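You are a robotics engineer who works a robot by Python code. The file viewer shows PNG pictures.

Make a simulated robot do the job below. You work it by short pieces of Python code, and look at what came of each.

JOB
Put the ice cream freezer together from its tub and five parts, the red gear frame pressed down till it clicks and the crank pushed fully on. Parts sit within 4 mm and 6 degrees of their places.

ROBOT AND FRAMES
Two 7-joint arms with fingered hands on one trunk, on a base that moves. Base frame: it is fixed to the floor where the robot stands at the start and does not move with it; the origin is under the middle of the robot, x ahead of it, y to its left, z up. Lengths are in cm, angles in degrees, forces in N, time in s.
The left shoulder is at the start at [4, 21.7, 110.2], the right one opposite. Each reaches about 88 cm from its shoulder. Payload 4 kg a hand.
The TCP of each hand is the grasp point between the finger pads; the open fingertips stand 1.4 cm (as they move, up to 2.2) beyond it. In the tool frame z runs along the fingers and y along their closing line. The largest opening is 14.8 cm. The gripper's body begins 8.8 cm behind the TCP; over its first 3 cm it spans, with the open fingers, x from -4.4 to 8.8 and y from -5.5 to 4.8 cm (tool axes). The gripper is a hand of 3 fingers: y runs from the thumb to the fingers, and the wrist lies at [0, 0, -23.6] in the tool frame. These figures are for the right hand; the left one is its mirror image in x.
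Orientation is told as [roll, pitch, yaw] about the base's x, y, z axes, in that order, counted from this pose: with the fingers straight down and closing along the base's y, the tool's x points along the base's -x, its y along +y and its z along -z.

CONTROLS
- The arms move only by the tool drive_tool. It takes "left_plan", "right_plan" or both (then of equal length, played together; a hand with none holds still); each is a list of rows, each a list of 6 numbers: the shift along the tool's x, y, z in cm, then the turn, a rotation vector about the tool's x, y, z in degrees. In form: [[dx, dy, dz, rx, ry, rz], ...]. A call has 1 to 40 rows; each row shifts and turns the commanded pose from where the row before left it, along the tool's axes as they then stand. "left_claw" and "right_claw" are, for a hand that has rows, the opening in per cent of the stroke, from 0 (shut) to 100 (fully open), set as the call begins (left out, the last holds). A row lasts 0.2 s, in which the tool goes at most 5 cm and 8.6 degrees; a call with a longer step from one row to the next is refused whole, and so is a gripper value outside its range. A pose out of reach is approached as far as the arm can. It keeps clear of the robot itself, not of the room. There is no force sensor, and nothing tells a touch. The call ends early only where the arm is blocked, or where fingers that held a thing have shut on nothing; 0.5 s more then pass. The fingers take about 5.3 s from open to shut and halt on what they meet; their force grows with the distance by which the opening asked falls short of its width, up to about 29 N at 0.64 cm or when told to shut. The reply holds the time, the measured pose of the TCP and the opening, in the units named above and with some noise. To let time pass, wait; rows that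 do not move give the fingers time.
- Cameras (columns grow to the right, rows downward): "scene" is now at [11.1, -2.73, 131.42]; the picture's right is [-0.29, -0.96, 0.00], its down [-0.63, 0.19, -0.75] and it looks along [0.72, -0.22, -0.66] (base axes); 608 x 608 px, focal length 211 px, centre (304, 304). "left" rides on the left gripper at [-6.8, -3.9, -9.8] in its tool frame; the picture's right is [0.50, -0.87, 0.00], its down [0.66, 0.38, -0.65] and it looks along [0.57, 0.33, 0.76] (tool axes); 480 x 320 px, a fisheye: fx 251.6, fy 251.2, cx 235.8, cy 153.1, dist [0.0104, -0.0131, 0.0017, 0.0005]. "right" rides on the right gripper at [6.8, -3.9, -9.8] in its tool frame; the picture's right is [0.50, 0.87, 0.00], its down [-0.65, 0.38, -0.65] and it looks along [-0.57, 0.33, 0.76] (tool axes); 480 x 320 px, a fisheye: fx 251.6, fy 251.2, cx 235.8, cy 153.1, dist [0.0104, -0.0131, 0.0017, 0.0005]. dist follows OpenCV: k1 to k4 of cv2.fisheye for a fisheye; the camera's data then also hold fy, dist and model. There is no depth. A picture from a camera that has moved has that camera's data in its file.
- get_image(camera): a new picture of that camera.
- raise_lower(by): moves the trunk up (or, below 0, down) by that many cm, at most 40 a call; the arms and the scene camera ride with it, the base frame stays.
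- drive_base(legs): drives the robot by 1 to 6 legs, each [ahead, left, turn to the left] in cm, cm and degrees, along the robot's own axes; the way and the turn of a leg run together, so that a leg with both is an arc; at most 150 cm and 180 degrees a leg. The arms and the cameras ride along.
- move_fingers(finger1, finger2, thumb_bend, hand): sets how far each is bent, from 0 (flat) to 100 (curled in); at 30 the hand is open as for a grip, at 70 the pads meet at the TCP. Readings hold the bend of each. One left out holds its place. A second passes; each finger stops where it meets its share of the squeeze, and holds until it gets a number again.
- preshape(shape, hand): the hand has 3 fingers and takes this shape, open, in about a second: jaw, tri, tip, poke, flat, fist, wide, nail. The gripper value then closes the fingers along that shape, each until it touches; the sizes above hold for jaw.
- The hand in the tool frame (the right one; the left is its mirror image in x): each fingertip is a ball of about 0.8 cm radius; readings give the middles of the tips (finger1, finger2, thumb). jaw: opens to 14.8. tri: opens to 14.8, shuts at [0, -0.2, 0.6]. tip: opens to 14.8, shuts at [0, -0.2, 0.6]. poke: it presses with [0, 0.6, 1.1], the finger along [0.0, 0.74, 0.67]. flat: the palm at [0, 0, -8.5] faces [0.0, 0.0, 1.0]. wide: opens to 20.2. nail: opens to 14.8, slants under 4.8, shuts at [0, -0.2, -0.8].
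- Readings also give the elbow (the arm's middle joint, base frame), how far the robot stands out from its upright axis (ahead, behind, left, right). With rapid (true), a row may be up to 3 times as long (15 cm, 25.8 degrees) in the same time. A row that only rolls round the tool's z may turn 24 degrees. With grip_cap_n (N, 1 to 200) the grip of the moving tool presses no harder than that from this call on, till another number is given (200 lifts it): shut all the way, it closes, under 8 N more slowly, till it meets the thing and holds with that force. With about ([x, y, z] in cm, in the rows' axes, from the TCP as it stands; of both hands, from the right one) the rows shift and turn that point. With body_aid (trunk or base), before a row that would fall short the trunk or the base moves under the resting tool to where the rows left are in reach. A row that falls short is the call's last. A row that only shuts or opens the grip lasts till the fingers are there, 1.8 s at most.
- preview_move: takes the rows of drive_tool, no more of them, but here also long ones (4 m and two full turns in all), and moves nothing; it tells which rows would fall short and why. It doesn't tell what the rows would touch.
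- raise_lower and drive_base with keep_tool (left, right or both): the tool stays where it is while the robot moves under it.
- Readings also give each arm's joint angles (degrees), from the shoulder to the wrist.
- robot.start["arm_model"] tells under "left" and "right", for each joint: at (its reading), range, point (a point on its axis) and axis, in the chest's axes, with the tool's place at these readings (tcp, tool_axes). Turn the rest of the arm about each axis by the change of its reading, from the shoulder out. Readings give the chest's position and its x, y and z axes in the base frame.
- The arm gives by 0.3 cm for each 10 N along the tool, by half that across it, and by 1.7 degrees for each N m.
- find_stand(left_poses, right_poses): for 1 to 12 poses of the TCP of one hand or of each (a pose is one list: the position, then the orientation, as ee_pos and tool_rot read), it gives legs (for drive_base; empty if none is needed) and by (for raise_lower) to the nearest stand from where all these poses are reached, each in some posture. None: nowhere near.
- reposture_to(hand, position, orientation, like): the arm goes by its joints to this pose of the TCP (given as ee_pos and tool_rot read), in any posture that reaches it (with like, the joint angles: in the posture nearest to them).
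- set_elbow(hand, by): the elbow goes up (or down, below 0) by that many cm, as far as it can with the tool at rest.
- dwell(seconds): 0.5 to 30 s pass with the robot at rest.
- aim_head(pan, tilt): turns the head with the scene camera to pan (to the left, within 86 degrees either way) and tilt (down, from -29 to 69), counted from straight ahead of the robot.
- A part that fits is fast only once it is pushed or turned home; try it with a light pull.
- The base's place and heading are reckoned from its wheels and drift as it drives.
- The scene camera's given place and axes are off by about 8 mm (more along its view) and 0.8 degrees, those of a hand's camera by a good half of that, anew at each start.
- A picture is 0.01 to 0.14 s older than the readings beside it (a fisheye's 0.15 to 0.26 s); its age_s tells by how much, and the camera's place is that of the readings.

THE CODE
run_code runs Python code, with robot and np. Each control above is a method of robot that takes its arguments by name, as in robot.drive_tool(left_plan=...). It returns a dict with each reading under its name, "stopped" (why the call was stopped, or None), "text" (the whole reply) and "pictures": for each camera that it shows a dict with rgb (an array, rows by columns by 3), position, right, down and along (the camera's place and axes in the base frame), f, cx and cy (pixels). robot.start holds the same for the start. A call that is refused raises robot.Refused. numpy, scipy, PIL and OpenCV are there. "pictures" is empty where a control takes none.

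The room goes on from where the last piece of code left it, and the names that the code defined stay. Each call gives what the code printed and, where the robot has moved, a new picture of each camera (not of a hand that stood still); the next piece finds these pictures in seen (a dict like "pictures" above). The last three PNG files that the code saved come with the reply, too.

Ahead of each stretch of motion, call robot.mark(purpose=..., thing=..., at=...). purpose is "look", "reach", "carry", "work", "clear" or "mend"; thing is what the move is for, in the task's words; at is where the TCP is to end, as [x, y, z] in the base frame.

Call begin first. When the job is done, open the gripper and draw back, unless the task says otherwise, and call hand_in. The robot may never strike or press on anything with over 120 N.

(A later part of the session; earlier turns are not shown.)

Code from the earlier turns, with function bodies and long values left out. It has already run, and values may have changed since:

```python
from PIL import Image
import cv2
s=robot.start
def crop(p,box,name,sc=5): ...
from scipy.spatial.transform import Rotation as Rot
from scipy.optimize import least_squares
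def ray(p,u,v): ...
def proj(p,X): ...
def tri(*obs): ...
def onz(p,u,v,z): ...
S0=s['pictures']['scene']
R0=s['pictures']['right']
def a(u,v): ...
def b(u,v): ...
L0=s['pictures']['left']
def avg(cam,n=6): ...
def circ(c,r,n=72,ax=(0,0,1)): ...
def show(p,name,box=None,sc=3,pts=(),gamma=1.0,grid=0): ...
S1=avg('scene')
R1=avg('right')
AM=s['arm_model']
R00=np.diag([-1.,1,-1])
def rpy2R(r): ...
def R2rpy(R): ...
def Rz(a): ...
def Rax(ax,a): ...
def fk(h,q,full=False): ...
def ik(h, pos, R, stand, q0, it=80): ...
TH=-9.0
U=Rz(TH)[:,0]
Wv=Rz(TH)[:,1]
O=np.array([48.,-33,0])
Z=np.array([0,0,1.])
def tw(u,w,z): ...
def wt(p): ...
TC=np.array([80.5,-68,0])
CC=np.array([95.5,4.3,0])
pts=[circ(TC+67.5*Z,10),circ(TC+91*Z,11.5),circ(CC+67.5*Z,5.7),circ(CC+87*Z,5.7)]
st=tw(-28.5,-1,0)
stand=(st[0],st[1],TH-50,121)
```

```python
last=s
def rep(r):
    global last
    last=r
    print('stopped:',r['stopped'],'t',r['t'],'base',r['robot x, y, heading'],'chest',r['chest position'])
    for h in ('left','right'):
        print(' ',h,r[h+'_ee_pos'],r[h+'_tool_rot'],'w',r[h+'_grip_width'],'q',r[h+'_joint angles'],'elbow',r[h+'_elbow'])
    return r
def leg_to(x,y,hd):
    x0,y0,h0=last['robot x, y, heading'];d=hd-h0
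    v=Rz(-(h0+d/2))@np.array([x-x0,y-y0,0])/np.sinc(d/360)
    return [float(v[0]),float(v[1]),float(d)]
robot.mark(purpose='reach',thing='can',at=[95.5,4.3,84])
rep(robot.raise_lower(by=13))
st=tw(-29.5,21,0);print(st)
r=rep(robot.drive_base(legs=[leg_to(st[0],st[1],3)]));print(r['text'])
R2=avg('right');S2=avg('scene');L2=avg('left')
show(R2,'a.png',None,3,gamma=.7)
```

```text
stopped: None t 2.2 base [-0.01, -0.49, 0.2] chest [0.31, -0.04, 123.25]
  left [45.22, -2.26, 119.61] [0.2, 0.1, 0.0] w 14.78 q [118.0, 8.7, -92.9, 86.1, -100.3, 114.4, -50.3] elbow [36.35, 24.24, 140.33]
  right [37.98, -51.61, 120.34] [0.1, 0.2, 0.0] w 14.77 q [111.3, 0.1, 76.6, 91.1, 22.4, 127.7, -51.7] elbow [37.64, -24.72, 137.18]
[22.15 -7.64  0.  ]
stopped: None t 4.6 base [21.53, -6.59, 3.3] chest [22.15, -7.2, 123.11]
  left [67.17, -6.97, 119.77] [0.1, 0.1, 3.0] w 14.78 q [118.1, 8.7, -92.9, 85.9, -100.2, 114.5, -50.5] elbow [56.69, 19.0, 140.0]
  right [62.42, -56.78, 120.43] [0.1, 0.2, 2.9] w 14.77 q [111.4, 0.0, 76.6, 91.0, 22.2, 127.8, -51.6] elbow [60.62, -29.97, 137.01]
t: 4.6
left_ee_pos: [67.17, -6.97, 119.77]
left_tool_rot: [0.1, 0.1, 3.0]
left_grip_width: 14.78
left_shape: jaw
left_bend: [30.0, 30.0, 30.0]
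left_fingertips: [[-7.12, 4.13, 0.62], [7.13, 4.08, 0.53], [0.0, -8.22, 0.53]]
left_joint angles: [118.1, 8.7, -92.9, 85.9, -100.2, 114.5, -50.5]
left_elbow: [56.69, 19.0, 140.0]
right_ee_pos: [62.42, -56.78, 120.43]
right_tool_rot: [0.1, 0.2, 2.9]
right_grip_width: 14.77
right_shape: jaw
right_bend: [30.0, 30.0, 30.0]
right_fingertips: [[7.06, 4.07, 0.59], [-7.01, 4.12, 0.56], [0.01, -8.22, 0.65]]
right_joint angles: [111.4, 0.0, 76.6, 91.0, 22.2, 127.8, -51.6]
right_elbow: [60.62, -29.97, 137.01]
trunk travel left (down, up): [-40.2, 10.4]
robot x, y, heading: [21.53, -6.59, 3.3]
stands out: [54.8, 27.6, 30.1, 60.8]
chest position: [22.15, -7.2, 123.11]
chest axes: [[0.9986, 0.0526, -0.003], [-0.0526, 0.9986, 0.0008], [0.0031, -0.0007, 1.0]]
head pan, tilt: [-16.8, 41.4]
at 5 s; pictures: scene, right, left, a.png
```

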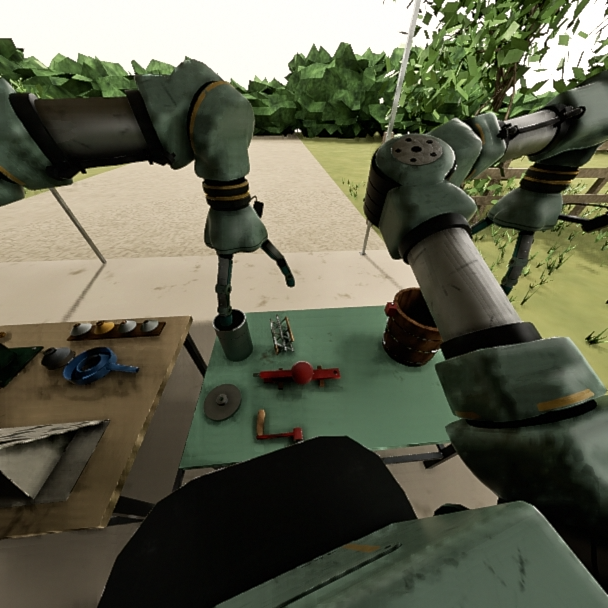

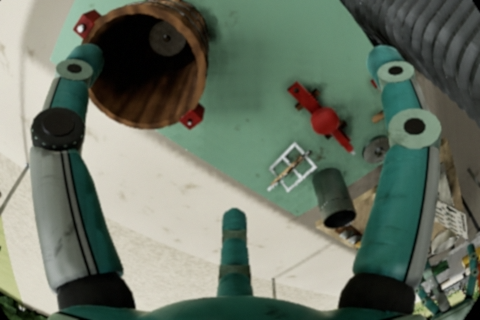

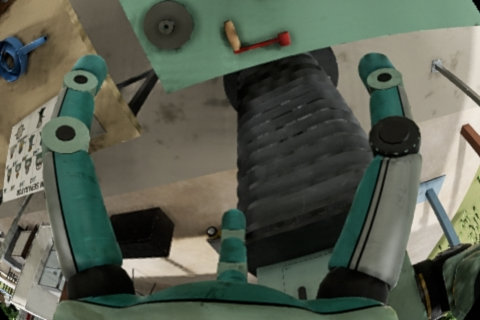

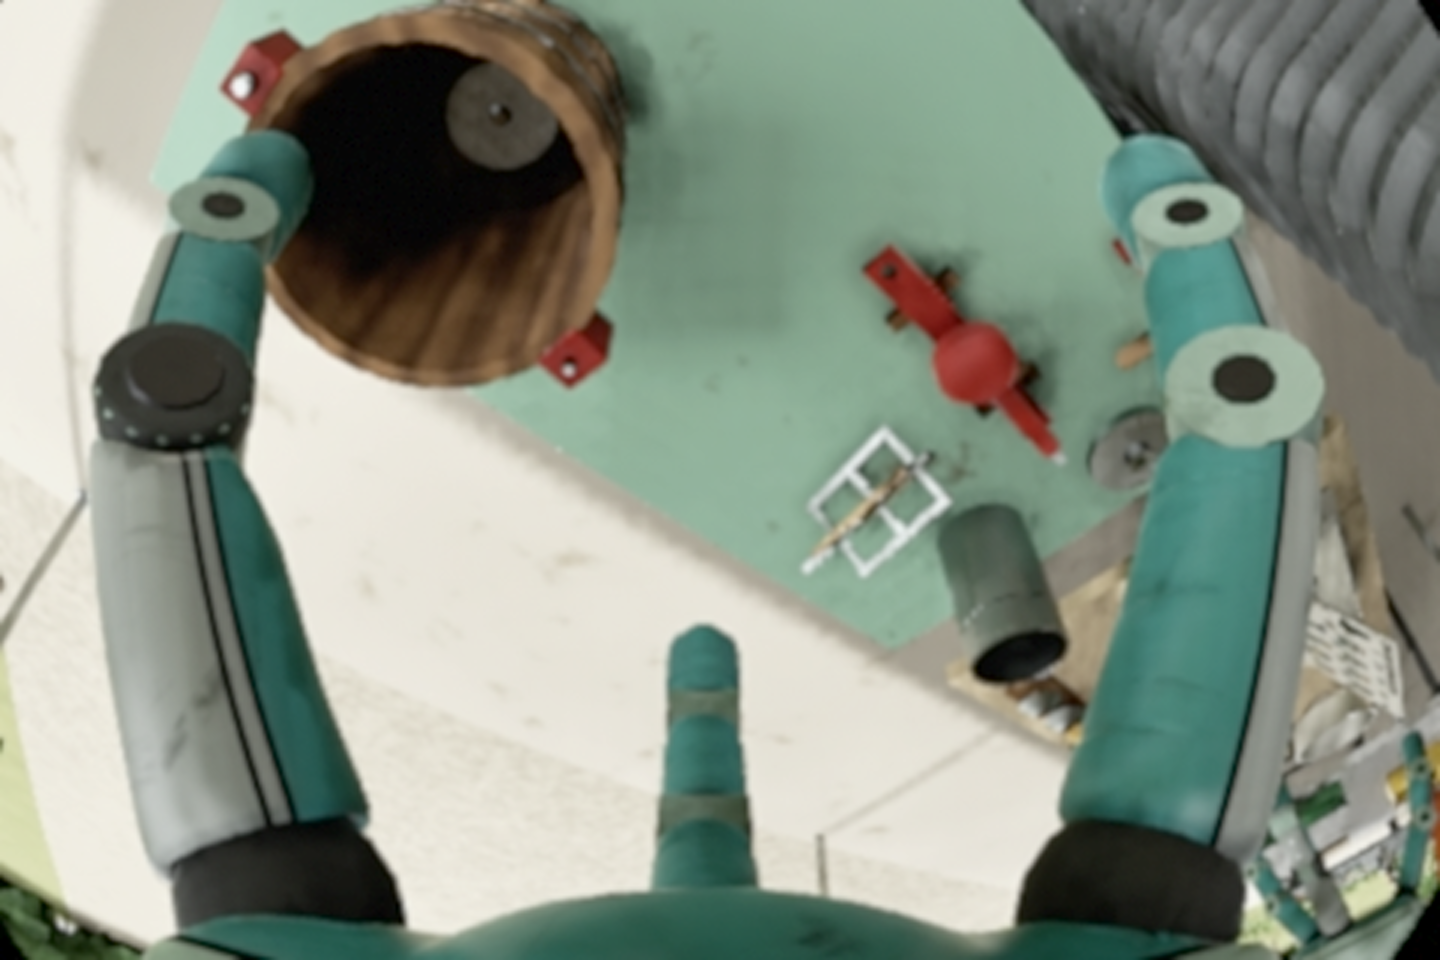

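```python
fa=show(R2,'a.png',(65,0,220,140),8,gamma=.6,grid=10)
fb=show(R2,'b.png',(255,70,400,235),7,gamma=.8,grid=10)
fc=show(L2,'c.png',(120,0,380,130),6,gamma=.7,grid=10)
```

```text
at 5 s; pictures: a.png, b.png, c.png
```

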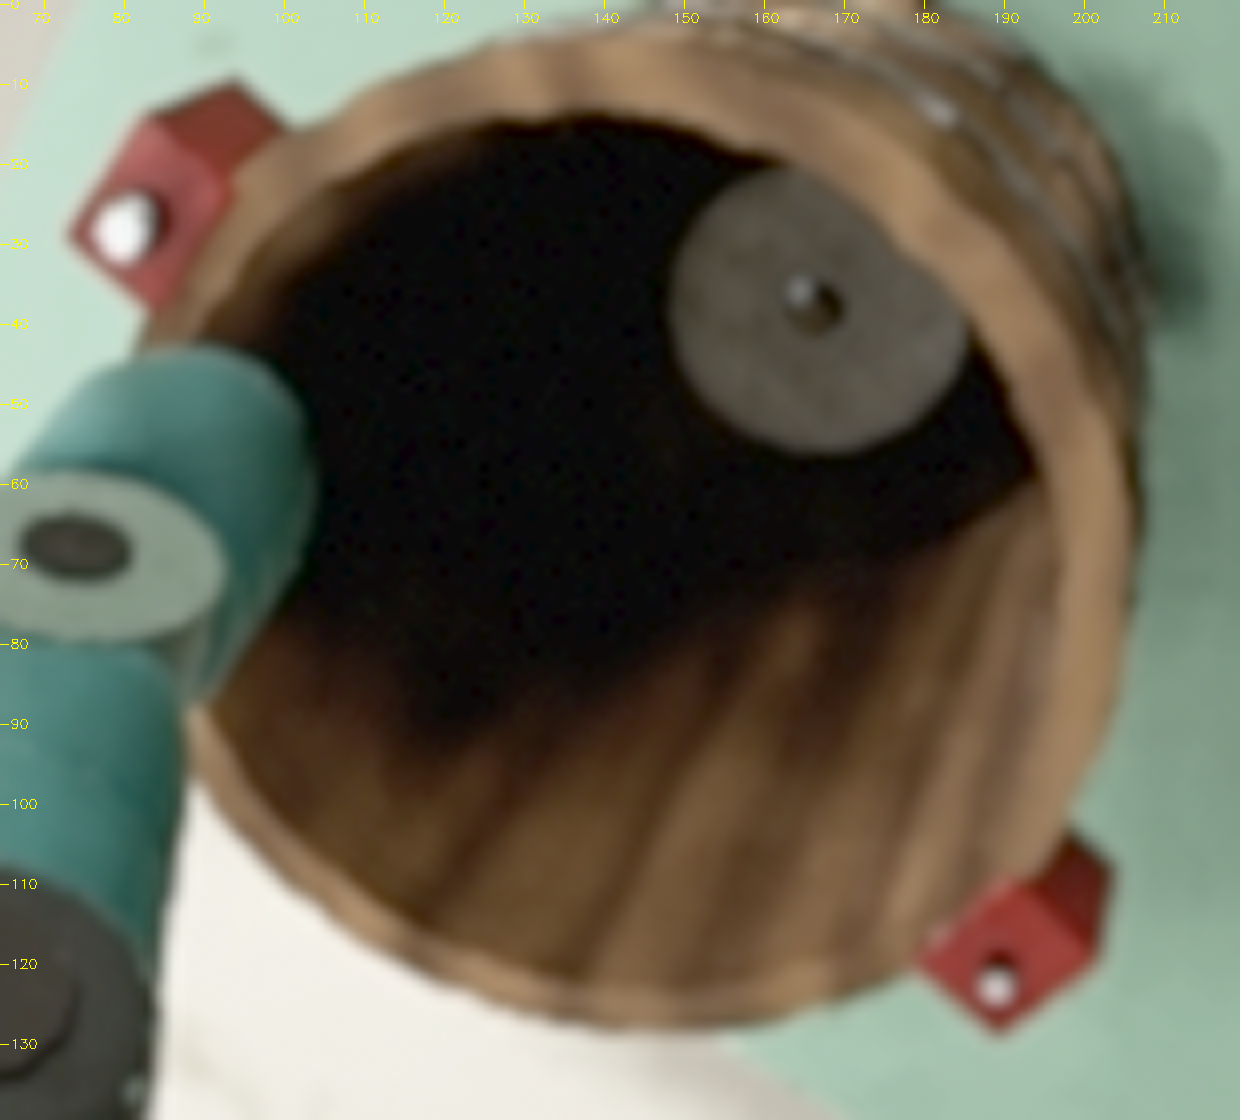

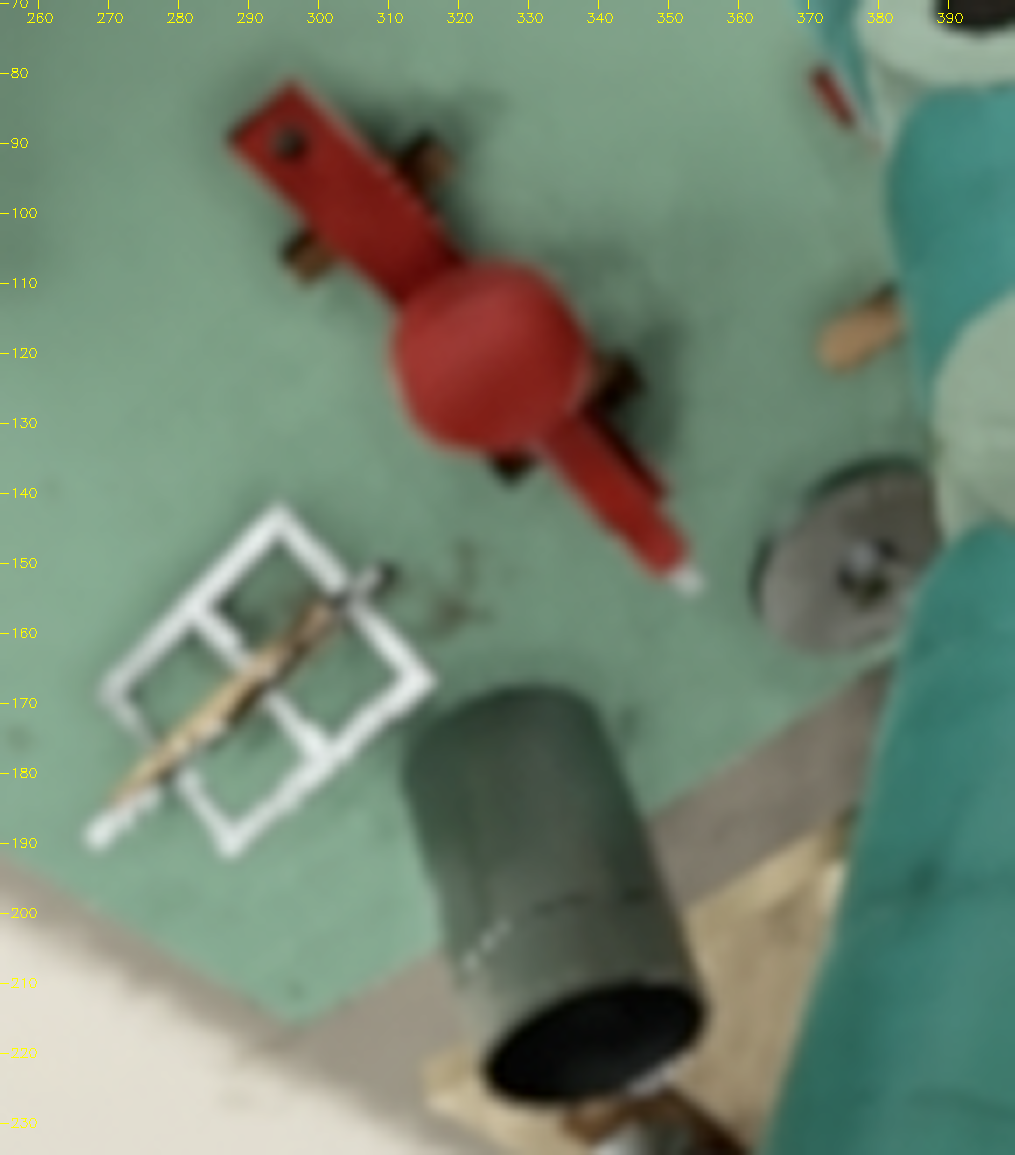

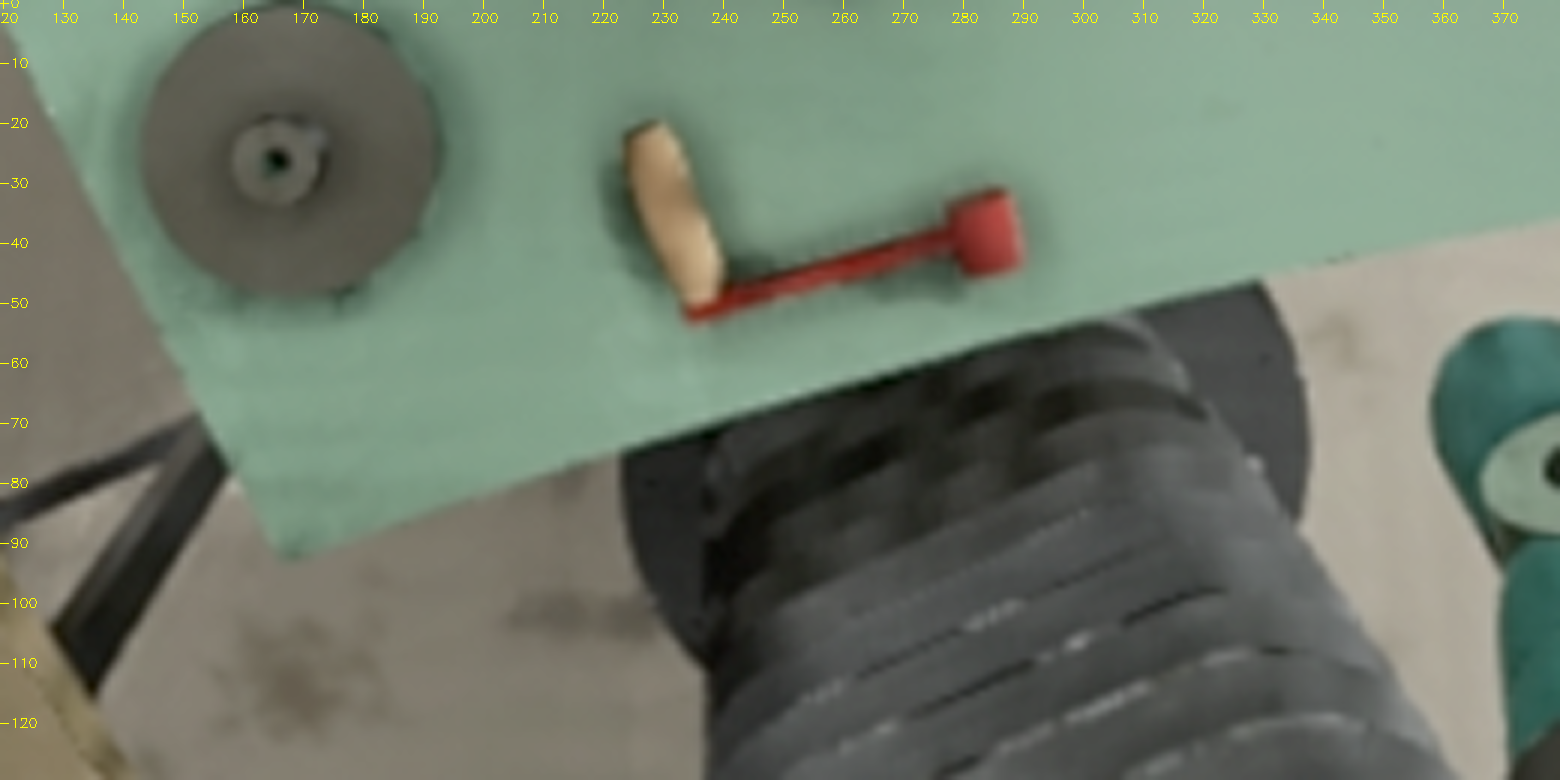

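```python
def r1(u,v):return (R1,(u+.5)/7-.5,85+(v+.5)/7-.5)
def r1b(u,v):return (R1,215+(u+.5)/7-.5,135+(v+.5)/7-.5)
for n,o in dict(pinR=(fa(120,236),r1(103,622)),pinL=(fa(996,987),r1(835,1068)),lugRb=(fa(236,78),r1(160,450)),lugLb=(fa(1115,868),r1(937,944)),hole=(fb(288,143),r1b(148,274)),d1=(fb(278,507),r1b(222,530)),d2=(fb(435,680),r1b(381,695)),tc=(fb(296,1027),r1b(372,882)),cr=(fc(688,316),r1b(955,285)),lid=(fc(277,160),r1b(880,556),fb(866,575))).items():
    X,e=tri(*o);print(n,X,e,wt(X))
for uv in ((288,562),(620,449),(1258,281),(1558,220)): print(wt(onz(*fc(*uv),67.5)))
print(onz(*fa(820,310),70),onz(*fa(670,310),70),onz(*fa(820,456),70))
print(wt(onz(*fb(90,842),72)),wt(onz(*fb(395,570),72)))
show(S2,'a.png',(195,290,355,450),7,gamma=.8,grid=10)
```

```text
pinR [ 73.63 -78.89  93.85] [0.06, 0.06] [ 32.49 -41.31  93.85]
pinL [ 80.65 -54.82  93.68] [0.14, 0.14] [ 35.66 -16.44  93.68]
lugRb [ 71.22 -79.41  89.51] [0.03, 0.03] [ 30.19 -42.2   89.51]
lugLb [ 79.17 -53.06  89.17] [0.06, 0.06] [ 33.92 -14.93  89.17]
hole [ 71.06 -32.58  72.09] [0.14, 0.14] [22.71  4.02 72.09]
d1 [ 85.31 -20.45  70.33] [0.24, 0.24] [34.89 18.23 70.33]
d2 [ 85.61 -12.09  76.5 ] [0.19, 0.19] [33.88 26.53 76.5 ]
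tc [116.46  10.27  68.43] [0.05, 0.05] [60.85 53.45 68.43]
cr [57.17 -1.72 69.9 ] [0.11, 0.11] [ 4.17 32.33 69.9 ]
lid [71.27  8.64 71.02] [0.43, 0.41, 0.38] [16.47 44.77 71.02]
[-1.75 53.91 67.5 ]
[-1.64 37.4  67.5 ]
[-1.52  8.45 67.5 ]
[-1.25 -6.61 67.5 ]
[ 77.27 -66.88  70.  ] [ 79.51 -71.18  70.  ] [ 81.63 -64.71  70.  ]
[54.57 27.03 72.  ] [32.88 24.1  72.  ]
at 5 s; pictures: a.png
```

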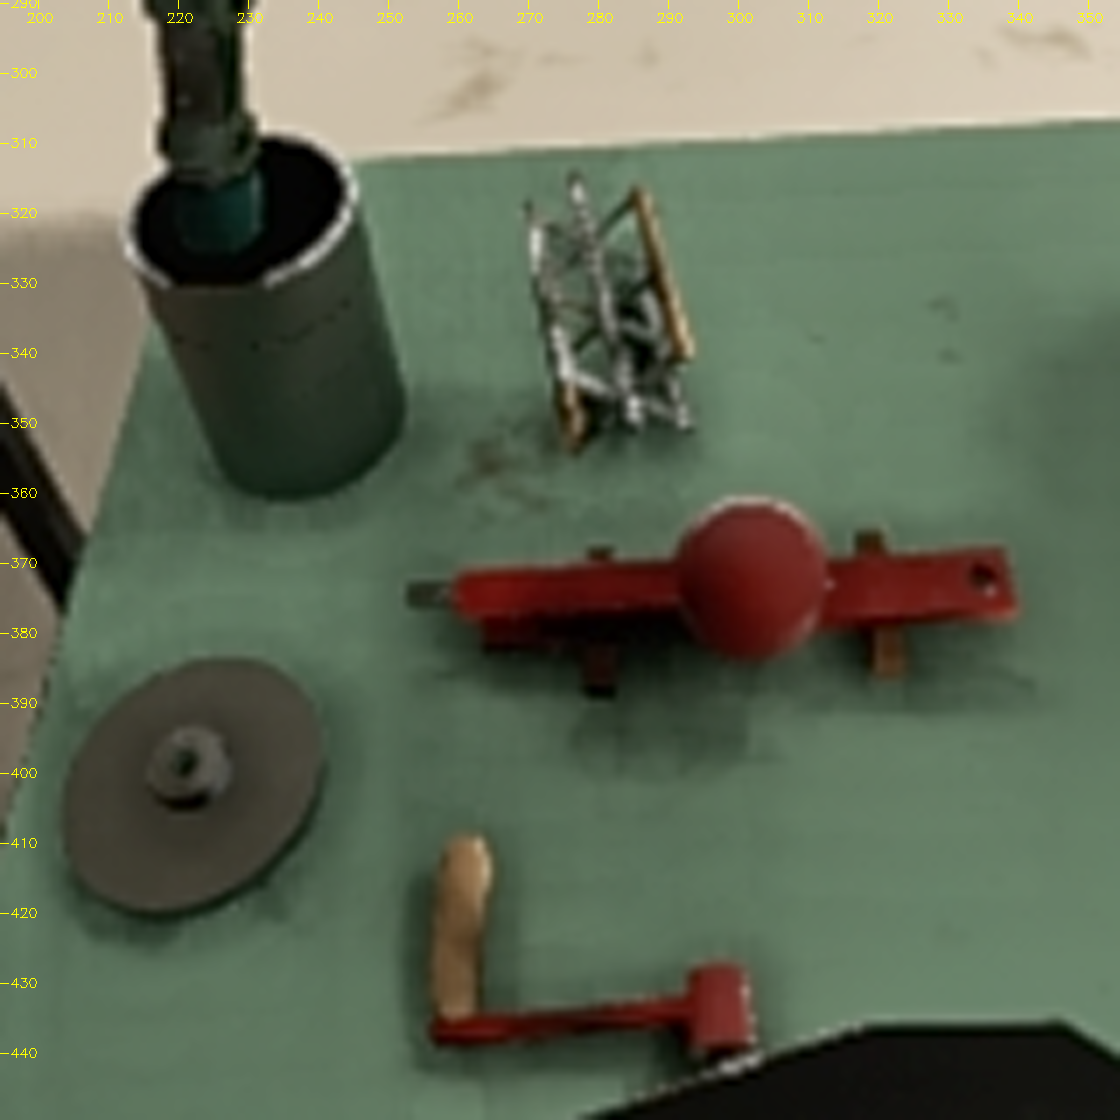

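```python
for uv in ((465,280),(560,215),(690,157),(735,168)):
    p=onz(L0,120+uv[0]/4,uv[1]/4,23);print(p,np.hypot(*p[:2]))
TC=np.array([77.2,-66.9,0]);CC=np.array([93.5,3.3,0])
for hd in (30,41):
  stand=(22.15,-7.2,hd,123)
  for yaw in (0,-40):
    q0=np.array(AM['right']['at'])
    for n,p in dict(can=CC+84*Z,canup=CC+112*Z,tubup=TC+112*Z,tub=TC+86*Z).items():
      q,e,P=ik('right',p,rpy2R([0,0,yaw]),stand,q0,150);print(hd,yaw,n,q,round(e,2),P[3])
```

```text
[19.28 12.5  23.  ] 22.980308504334236
[20.76  1.17 23.  ] 20.796267515781413
[ 20.31 -12.54  23.  ] 23.86410101895437
[ 17.37 -16.04  23.  ] 23.64123231422562
30 0 can [ 72.53   1.32  40.33  10.87 112.75  95.96  82.53] 0.48 [ 68.33  -8.7  114.27]
30 0 canup [ 97.22   1.84  33.32  10.87  94.96 134.81  61.68] 0.09 [ 68.63  -8.55 130.11]
30 0 tubup [105.8   52.79  68.87  51.47  41.62 128.39 -32.27] 0.0 [ 67.86 -41.28 129.46]
30 0 tub [ 55.03  49.94  97.53  50.62  83.34 111.03 -17.85] 0.01 [ 66.02 -41.31 110.52]
30 -40 can [ 72.05   2.    30.26  10.88 122.31  96.75 123.11] 0.48 [ 68.33  -8.7  114.27]
30 -40 canup [ 97.25   1.8   33.91  10.87  94.39 134.75 101.67] 0.09 [ 68.63  -8.55 130.11]
30 -40 tubup [ 95.13  55.72  60.56  51.51  46.09 144.99  -3.15] 0.01 [ 67.77 -42.34 126.13]
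30 -40 tub [ 44.77  49.57  88.7   50.62  93.97 121.19  21.89] 0.0 [ 64.19 -42.22 107.86]
41 0 can [ 59.19   3.19  41.64  46.8  104.94 120.78  57.89] 0.0 [ 66.25  -2.82 106.34]
41 0 canup [ 88.51  -0.31  51.58  50.31  45.46 162.    16.  ] 0.02 [ 68.16   1.33 123.95]
41 0 tubup [116.83  67.13  58.1   50.14  41.27 127.12 -34.67] 0.01 [ 69.29 -40.73 129.75]
41 0 tub [ 50.14  64.3  120.39  49.26  74.84 101.61 -19.39] 0.01 [ 68.58 -40.55 113.17]
41 -40 can [ 56.64   6.66  30.11  46.85 114.48 124.9  100.45] 0.01 [ 66.78  -4.63 105.35]
41 -40 canup [ 88.52  -0.31  51.59  50.3   45.47 162.    56.01] 0.01 [ 68.16   1.33 123.96]
41 -40 tubup [101.77  70.65  55.83  50.19  46.43 142.21  -4.5 ] 0.02 [ 69.23 -41.63 126.63]
41 -40 tub [ 37.23  61.22 114.68  49.21  85.68 112.59  18.88] 0.0 [ 67.21 -40.8  110.14]
at 5 s; pictures: none, as the robot has not moved
```

```python
robot.mark(purpose='reach',thing='can',at=[93.5,3.3,84])
r=rep(robot.drive_base(legs=[[0,0,37]]))
R3=avg('right');S3=avg('scene');L3=avg('left')
show(R3,'a.png',None,3,gamma=.8)
```

```text
stopped: None t 6.9 base [22.17, -7.44, 41.1] chest [21.95, -6.97, 123.24]
  left [57.37, 20.79, 119.77] [0.0, 0.1, 40.9] w 14.78 q [118.1, 8.7, -92.9, 86.0, -100.2, 114.5, -50.5] elbow [33.34, 35.23, 140.07]
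  right [84.4, -21.47, 120.47] [0.0, 0.1, 41.0] w 14.77 q [111.4, 0.1, 76.6, 91.1, 22.2, 127.8, -51.6] elbow [66.47, -0.99, 137.23]
at 7 s; pictures: scene, right, left, a.png
```

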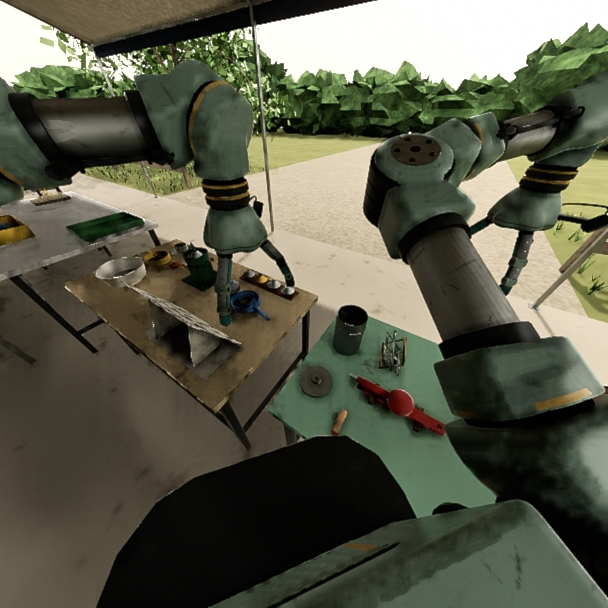

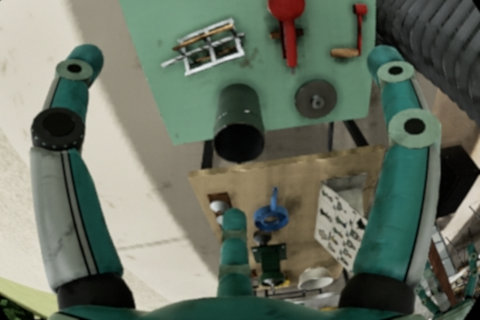

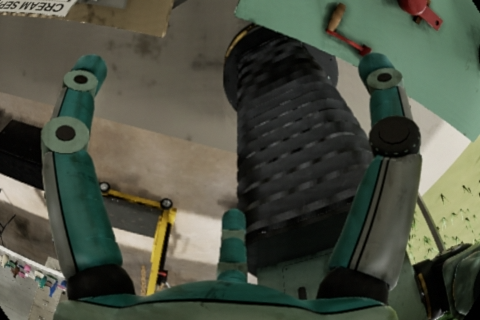

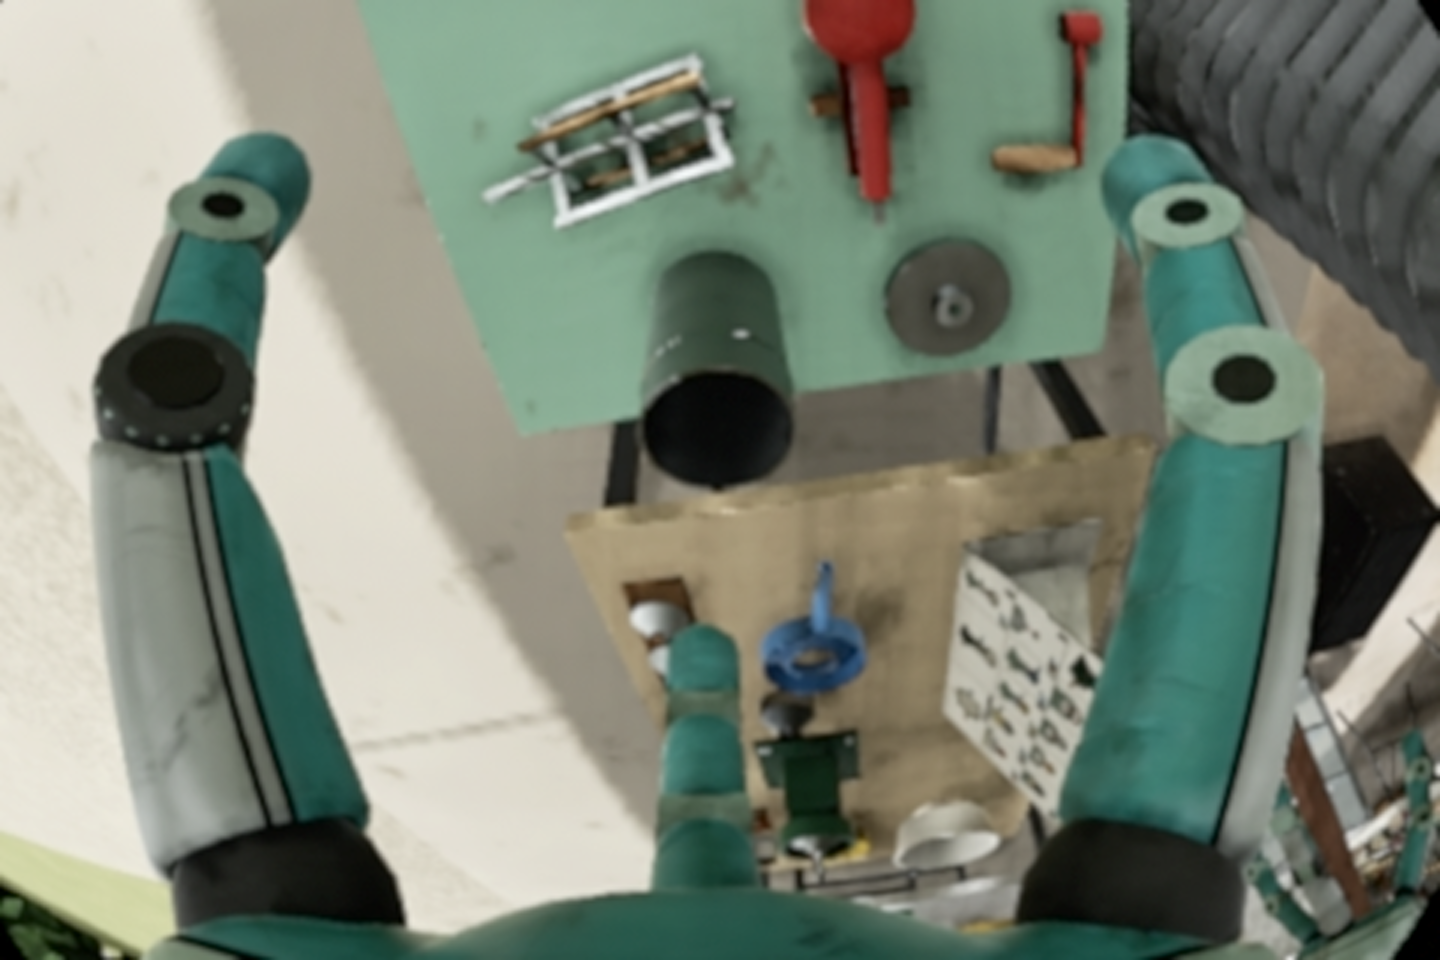

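```python
from scipy.interpolate import PchipInterpolator, CubicSpline
from scipy.spatial.transform import Slerp
def pose(h,r=None):
    r=r or last
    return np.array(r[h+'_ee_pos'],float),rpy2R(r[h+'_tool_rot'])
def mpose(h,n=5):
    rs=[robot.get_image(camera='scene') for i in range(n)]
    return np.mean([r[h+'_ee_pos'] for r in rs],0),Rot.from_matrix([rpy2R(r[h+'_tool_rot']) for r in rs]).mean().as_matrix()
def dense(p0,R0,wps,v,w):
    P=np.array([p0]+[np.array(x[0],float) for x in wps]);Rs=[R0]
    for x in wps: Rs.append(Rs[-1] if x[1] is None else x[1])
    d=[max(np.linalg.norm(P[i+1]-P[i])/v,np.degrees(Rot.from_matrix(Rs[i].T@Rs[i+1]).magnitude())/w,1e-3) for i in range(len(wps))]
    T=np.r_[0,np.cumsum(d)]
    return PchipInterpolator(T,P),Slerp(T,Rot.from_matrix(Rs)),T[-1]
def mkrows(fp,fr,T,n):
    if n>=6:
        sp=np.ones(n);sp[0]=sp[-1]=.4;sp[1]=sp[-2]=.75
    else: sp=np.ones(n)
    t=np.minimum(np.r_[0,np.cumsum(sp)]/sp.sum()*T,T);P=fp(t);Rs=fr(t).as_matrix();rows=[]
    for i in range(n):
        rows.append([float(x) for x in np.r_[Rs[i].T@(P[i+1]-P[i]),np.degrees(Rot.from_matrix(Rs[i].T@Rs[i+1]).as_rotvec())]])
    return rows
def plan(v=3.5,w=6.5,n=None,start=None,**hs):
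    D={h:dense(*((start or {}).get(h) or pose(h)),wp,v,w) for h,wp in hs.items()}
    T=max(d[2] for d in D.values());n=n or max(1,int(np.ceil(T+(1.7 if T>4.3 else 0))))
    while True:
        out={h+'_plan':mkrows(*d,n) for h,d in D.items()}
        A=np.concatenate([np.array(x) for x in out.values()])
        if np.linalg.norm(A[:,:3],axis=1).max()<4.95 and np.linalg.norm(A[:,3:],axis=1).max()<8.5: return out
        n+=1
def go(pl,**kw):
    n=len(next(iter(pl.values())))
    for i in range(0,n,40):
        r=robot.drive_tool(**{k:x[i:i+40] for k,x in pl.items()},**kw)
        if r['stopped']: break
    return rep(r)
r=robot.get_image(camera='right');print([k for k in r.keys()])
fa=show(R3,'a.png',(150,0,385,170),6,gamma=.8,grid=10)
fb=show(S3,'b.png',(265,295,450,445),7,gamma=.8,grid=10)
```

```text
['stopped', 'text', 'taken', 'pictures']
at 7 s; pictures: a.png, b.png
```

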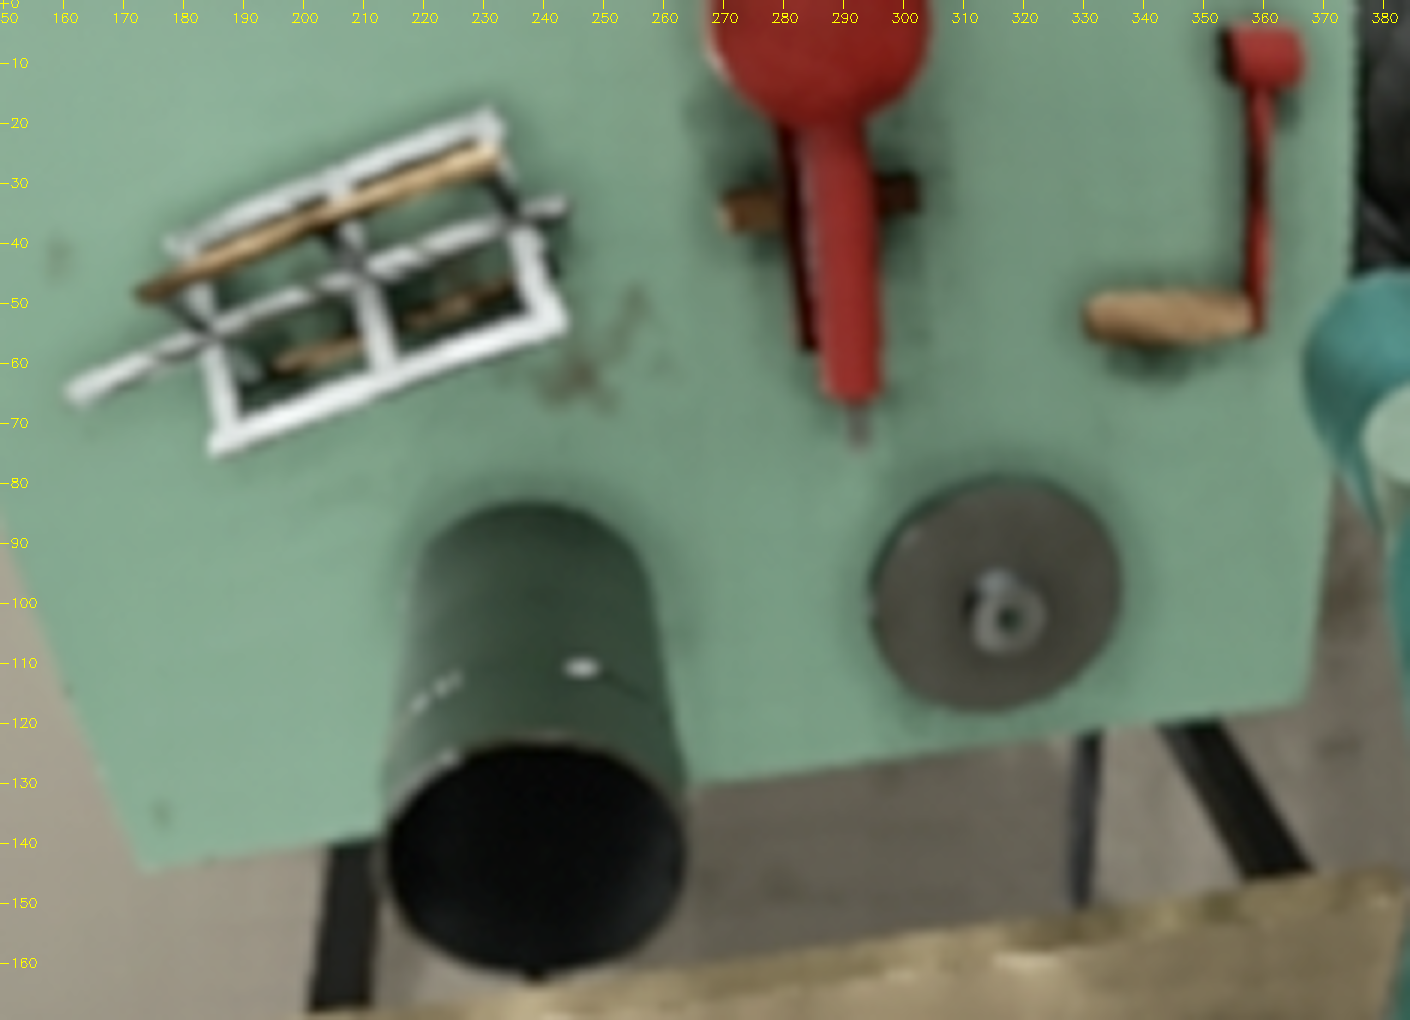

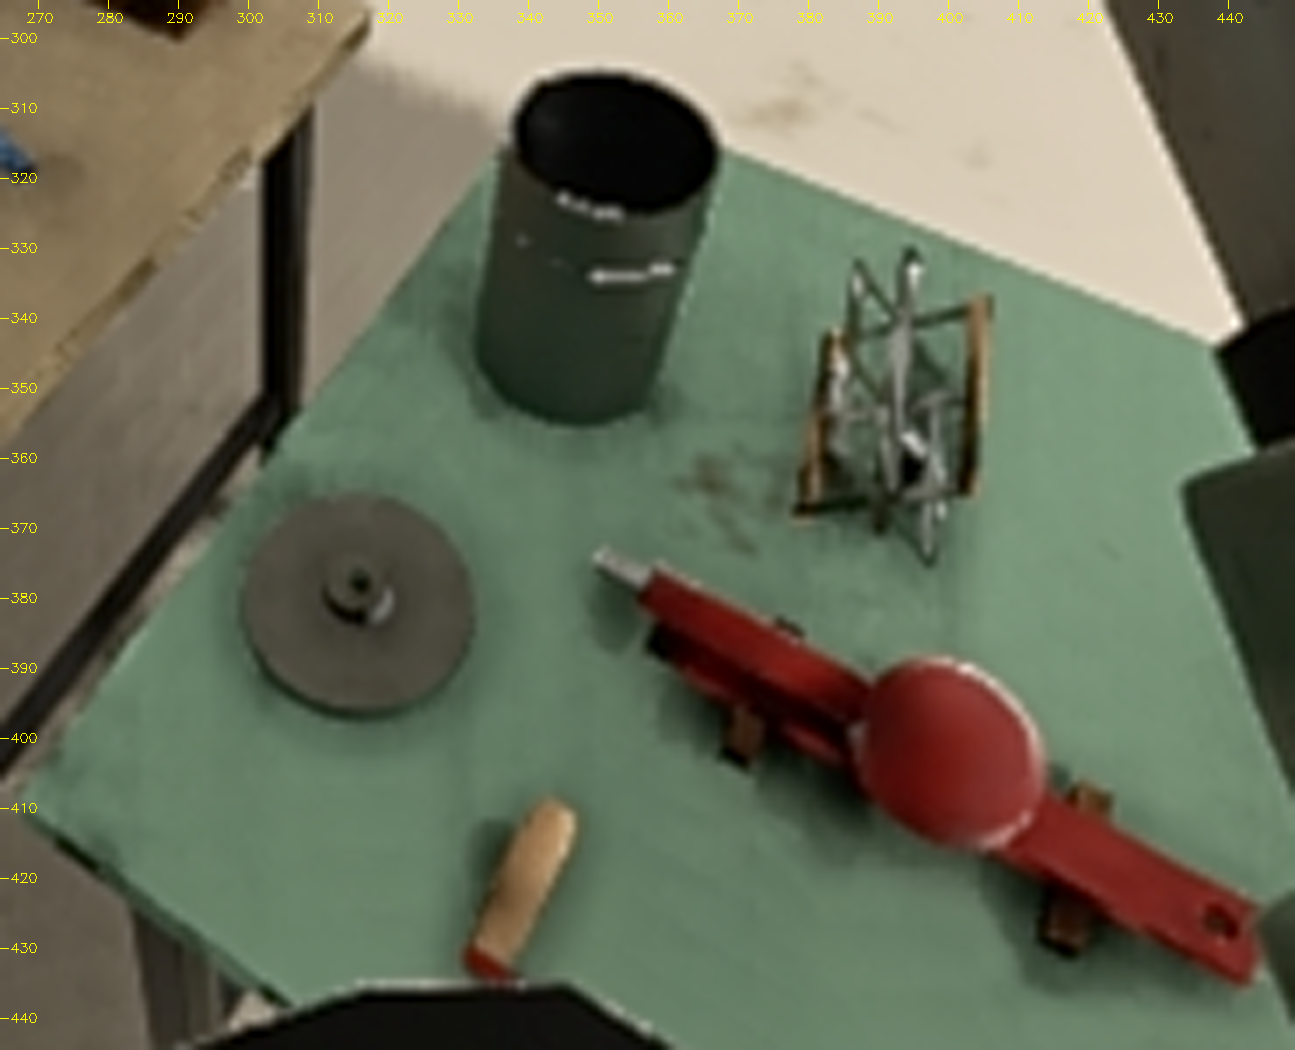

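```python
def tag(p,cam,st): p['cam']=cam;p['st']=st;return p
for p,c,t in ((S1,'scene',0),(R1,'right',0),(S0,'scene',0),(R0,'right',0),(S2,'scene',1),(R2,'right',1),(L2,'left',1),(S3,'scene',2),(R3,'right',2),(L3,'left',2)): tag(p,c,t)
STC={0:(0,0),1:(22,-7),2:(22,-7)};CUR=2
CAL={c:np.zeros(6) for c in ('scene','left','right')};DR={k:np.zeros(3) for k in STC}
def cor(p,cal=None,dr=None):
    c=(cal or CAL)[p['cam']];d=(dr or DR)[p['st']]
    B=np.c_[p['right'],p['down'],p['along']];pos=p['position']+B@c[:3];B=B@Rot.from_rotvec(np.radians(c[3:])).as_matrix()
    o=np.r_[STC[p['st']],0];Rd=Rz(d[2]);pos=o+Rd@(pos-o)+[d[0],d[1],0];B=Rd@B
    q=dict(p);q.update(position=pos,right=B[:,0],down=B[:,1],along=B[:,2],raw=p);return q
def zf(p,x0,y0,sc): return lambda u,v:(p,x0+(u+.5)/sc-.5,y0+(v+.5)/sc-.5)
def rays(p,uv):
    uv=np.atleast_2d(uv)
    if p.get('model')=='fisheye':
        x=(uv[:,0]-p['cx'])/p['f'];y=(uv[:,1]-p['cy'])/p['fy'];td=np.maximum(np.hypot(x,y),1e-9);th=td;k=p['dist']
        for i in range(6): th=td/(1+k[0]*th**2+k[1]*th**4+k[2]*th**6+k[3]*th**8)
        d=np.c_[np.sin(th)*x/td,np.sin(th)*y/td,np.cos(th)]
    else: d=np.c_[(uv[:,0]-p['cx'])/p['f'],(uv[:,1]-p['cy'])/p['f'],np.ones(len(uv))]
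    d=d@np.array([p['right'],p['down'],p['along']]);return d/np.linalg.norm(d,axis=1)[:,None]
OBS={};COBS={};PT={};CI={}
def raw(p): return p.get('raw',p)
def ob(n,*o): OBS.setdefault(n,[]).extend([(raw(p),u,v) for p,u,v in o])
def cob(n,f,uvs):
    o=[f(*x) for x in uvs];COBS.setdefault(n,[]).append((raw(o[0][0]),np.array([x[1:] for x in o])))
def cres(q,uv,c):
    d=rays(q,uv);t=(c[2]-q['position'][2])/d[:,2];X=q['position']+d*t[:,None]-c[:3];r=np.linalg.norm(X,axis=1);n=X/r[:,None]
    tg=np.cross(Z,n);m=np.cross(tg,d);m/=np.linalg.norm(m,axis=1)[:,None]
    return (r-c[3])*abs((m*n).sum(1))/t*q['f']
EXTRA=[]
def ba(verbose=True):
    global CAL,DR
    names=[n for n in OBS if len(OBS[n])>1];cn=list(COBS);cams=list(CAL);sts=[k for k in STC if k!=CUR]
    x0=np.r_[np.concatenate([CAL[c] for c in cams]),np.concatenate([DR[k] for k in sts]),np.concatenate([tri(*[(cor(p),u,v) for p,u,v in OBS[n]])[0] for n in names]),np.concatenate([CI[n] for n in cn]+[[]])]
    def unp(x):
        cal={c:x[6*i:6*i+6] for i,c in enumerate(cams)};dr={k:x[18+3*i:21+3*i] for i,k in enumerate(sts)};dr[CUR]=np.zeros(3);j=18+3*len(sts)
        pt={n:x[j+3*i:j+3*i+3] for i,n in enumerate(names)};j+=3*len(names);ci={n:x[j+4*i:j+4*i+4] for i,n in enumerate(cn)};return cal,dr,pt,ci
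    def res(x,pr=False):
        cal,dr,pt,ci=unp(x);cache={};out=[]
        def C(p):
            if id(p) not in cache: cache[id(p)]=cor(p,cal,dr)
            return cache[id(p)]
        for n in names:
            e=[proj(C(p),pt[n])[0]-[u,v] for p,u,v in OBS[n]];out+=[k/.5 for k in e]
            if pr: print(n,pt[n],np.linalg.norm(e,axis=1).round(1))
        for n in cn:
            e=[cres(C(p),uv,ci[n]) for p,uv in COBS[n]];out+=[k/.5*min(1,np.sqrt(10/len(k))) for k in e]
            if pr: print(n,ci[n],[round(float(np.sqrt(np.mean(k**2))),2) for k in e])
        for c in cams: out.append(cal[c]/(np.array([.6,.6,1,.6,.6,.6]) if c=='scene' else np.array([.3,.3,.5,.35,.35,.35])))
        ks=sorted(STC)
        for k0,k1 in zip(ks,ks[1:]): out.append((dr[k1]-dr[k0])/np.array([.5,.5,.7]))
        for f in EXTRA: out.append(np.atleast_1d(f(C,pt,ci,cal)))
        return np.concatenate(out)
    sol=least_squares(res,x0,loss='soft_l1',f_scale=2);CAL,DR,pt,ci=unp(sol.x);PT.update(pt);CI.update(ci)
    sd=unp(np.sqrt(np.diag(np.linalg.inv(sol.jac.T@sol.jac))))
    if verbose: res(sol.x,True)
    for c in cams: print(c,CAL[c],'+-',sd[0][c])
    print(DR);return sd
r2a=zf(R2,65,0,8);r2b=zf(R2,255,70,7);l2=zf(L2,120,0,6);s2=zf(S2,195,290,7);r3=zf(R3,150,0,6);s3=zf(S3,265,295,7)
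ob('pinR',r2a(120,236),r1(103,622));ob('pinL',r2a(996,987),r1(835,1068));ob('lugRb',r2a(236,78),r1(160,450));ob('lugLb',r2a(1115,868),r1(937,944))
ob('hole',r2b(288,143),r1b(148,274),s2(982,577),s3(1221,922),a(685,427))
ob('d1',r2b(278,507),r1b(222,530),r3(491,106),s3(930,562));ob('d2',r2b(435,680),r1b(381,695),r3(568,324));ob('d3',r2b(230,857),r3(211,457),s3(858,263))
ob('dtop',r2b(90,840),r3(70,398),s3(912,260),s2(575,180));ob('dbot',r2b(392,572),r3(568,211),s3(882,520))
ob('tcFL',r2b(296,1027),r1b(372,882),r3(143,874));ob('tcNL',r3(1303,705),l2(284,563),s3(20,800),a(6,773))
ob('lid',l2(277,160),r1b(880,556),r3(1011,617),s3(360,584),s2(184,763))
ob('shaft',r2b(696,590),r3(859,446),s3(598,558),s2(408,595),a(318,433))
ob('hend',l2(642,128),r3(1088,317),s3(560,812),s2(468,848),r2b(826,352))
ob('stain',r3(580,375),s3(712,478),s2(488,460),r2b(452,612))
CI['can']=np.array([93.5,3.3,87,5.6])
cob('can',r3,[(387,855),(420,780),(535,740),(650,778),(686,852),(650,935),(570,970),(500,970),(420,932)])
cob('can',s3,[(514,125),(540,85),(600,70),(680,97),(718,160),(690,200),(640,212),(560,187)])
cob('can',r2b,[(486,1065),(530,1012),(640,982),(705,1015),(660,1075),(560,1105)])
sd=ba();print(sd[3])
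```

```text
pinR [ 74.74 -78.11  93.59] [0.1 0.1]
pinL [ 81.5  -53.81  93.56] [0.1 0.1]
lugRb [ 72.38 -78.66  89.17] [0. 0.]
lugLb [ 80.03 -52.03  88.99] [0.3 0.3]
hole [ 71.62 -31.38  71.74] [0.4 0.3 0.1 0.3 0.7]
d1 [ 86.15 -18.5   69.72] [0.1 0.8 0.4 0.9]
d2 [ 85.6  -11.07  76.92] [0.7 0.6 0.3]
d3 [100.02 -10.6   76.7 ] [0.3 0.4 0.6]
dtop [105.65 -14.1   72.99] [0.3 0.6 1.  0.4]
dbot [ 84.31 -14.53  73.89] [1.1 0.4 0.6]
tcFL [116.75  12.55  68.7 ] [0.5 0.1 0.3]
tcNL [54.88 20.95 69.02] [0.5 0.6 0.4 0.3]
lid [70.86  9.52 71.89] [0.1 0.8 0.3 0.1 0.4]
shaft [76.16 -1.63 74.02] [0.6 0.6 0.4 0.1 0.1]
hend [64.65 -3.14 70.  ] [0.5 0.3 0.5 0.3 0.5]
stain [86.43 -6.28 69.43] [0.4 0.6 0.7 0.7]
can [91.98  3.87 87.99  5.4 ] [0.22, 0.29, 0.38]
scene [ 0.22  0.58  0.87  0.01  0.55 -0.25] +- [0.44 0.46 0.44 0.31 0.3  0.23]
left [-0.02  0.18 -0.36 -0.22 -0.32  0.14] +- [0.27 0.29 0.42 0.3  0.31 0.31]
right [-0.08  0.01  0.24 -0.48  0.26 -0.08] +- [0.28 0.27 0.39 0.21 0.22 0.23]
{0: array([-0.51, -0.12,  0.62]), 1: array([-0.1 , -0.1 ,  0.57]), 2: array([0., 0., 0.])}
{'can': array([0.32, 0.33, 0.52, 0.05])}
at 7 s; pictures: none, as the robot has not moved
```

```python
Rcan=rpy2R([0,0,-45])
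pl=plan(right=[([90.5,0.5,106],rpy2R([0,0,-25])),([92,3.9,96],Rcan)])
pv=robot.preview_move(**pl);print(pv['text'])
```

```text
every row is in reach
right fingertips at the last pose, as now bent (base frame): [[89.7, 11.9, 95.5], [99.7, 1.9, 95.4], [86.0, -1.8, 95.4]]
at 7 s; pictures: scene
```

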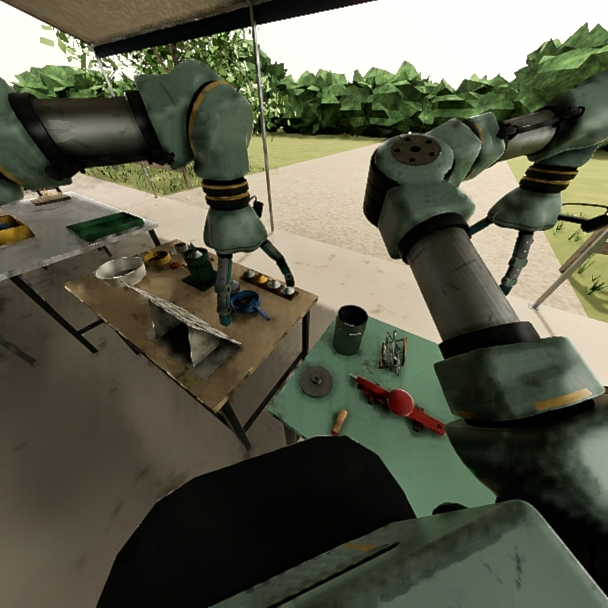

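```python
robot.mark(purpose='reach',thing='can',at=[92,3.9,86])
go(pl)
def snap(cam,n=6): return tag(avg(cam,n),cam,CUR)
R4=snap('right',10);S4=snap('scene')
r4=show(cor(R4),'a.png',None,3,[circ(CI['can'][:3],CI['can'][3])],gamma=.55)
s4=show(cor(S4),'b.png',(280,220,440,380),7,gamma=.7)
```

```text
stopped: None t 11.4 base [22.17, -7.44, 41.1] chest [21.96, -7.12, 123.13]
  left [57.35, 20.84, 119.77] [0.0, 0.1, 40.9] w 14.78 q [118.2, 8.7, -92.8, 85.9, -100.3, 114.6, -50.5] elbow [33.37, 34.87, 140.42]
  right [92.01, 4.1, 96.11] [0.1, -0.2, -45.1] w 14.77 q [71.0, -5.8, 54.6, 61.8, 71.8, 137.5, 79.4] elbow [64.7, 3.1, 112.82]
at 11 s; pictures: scene, right, a.png, b.png
```

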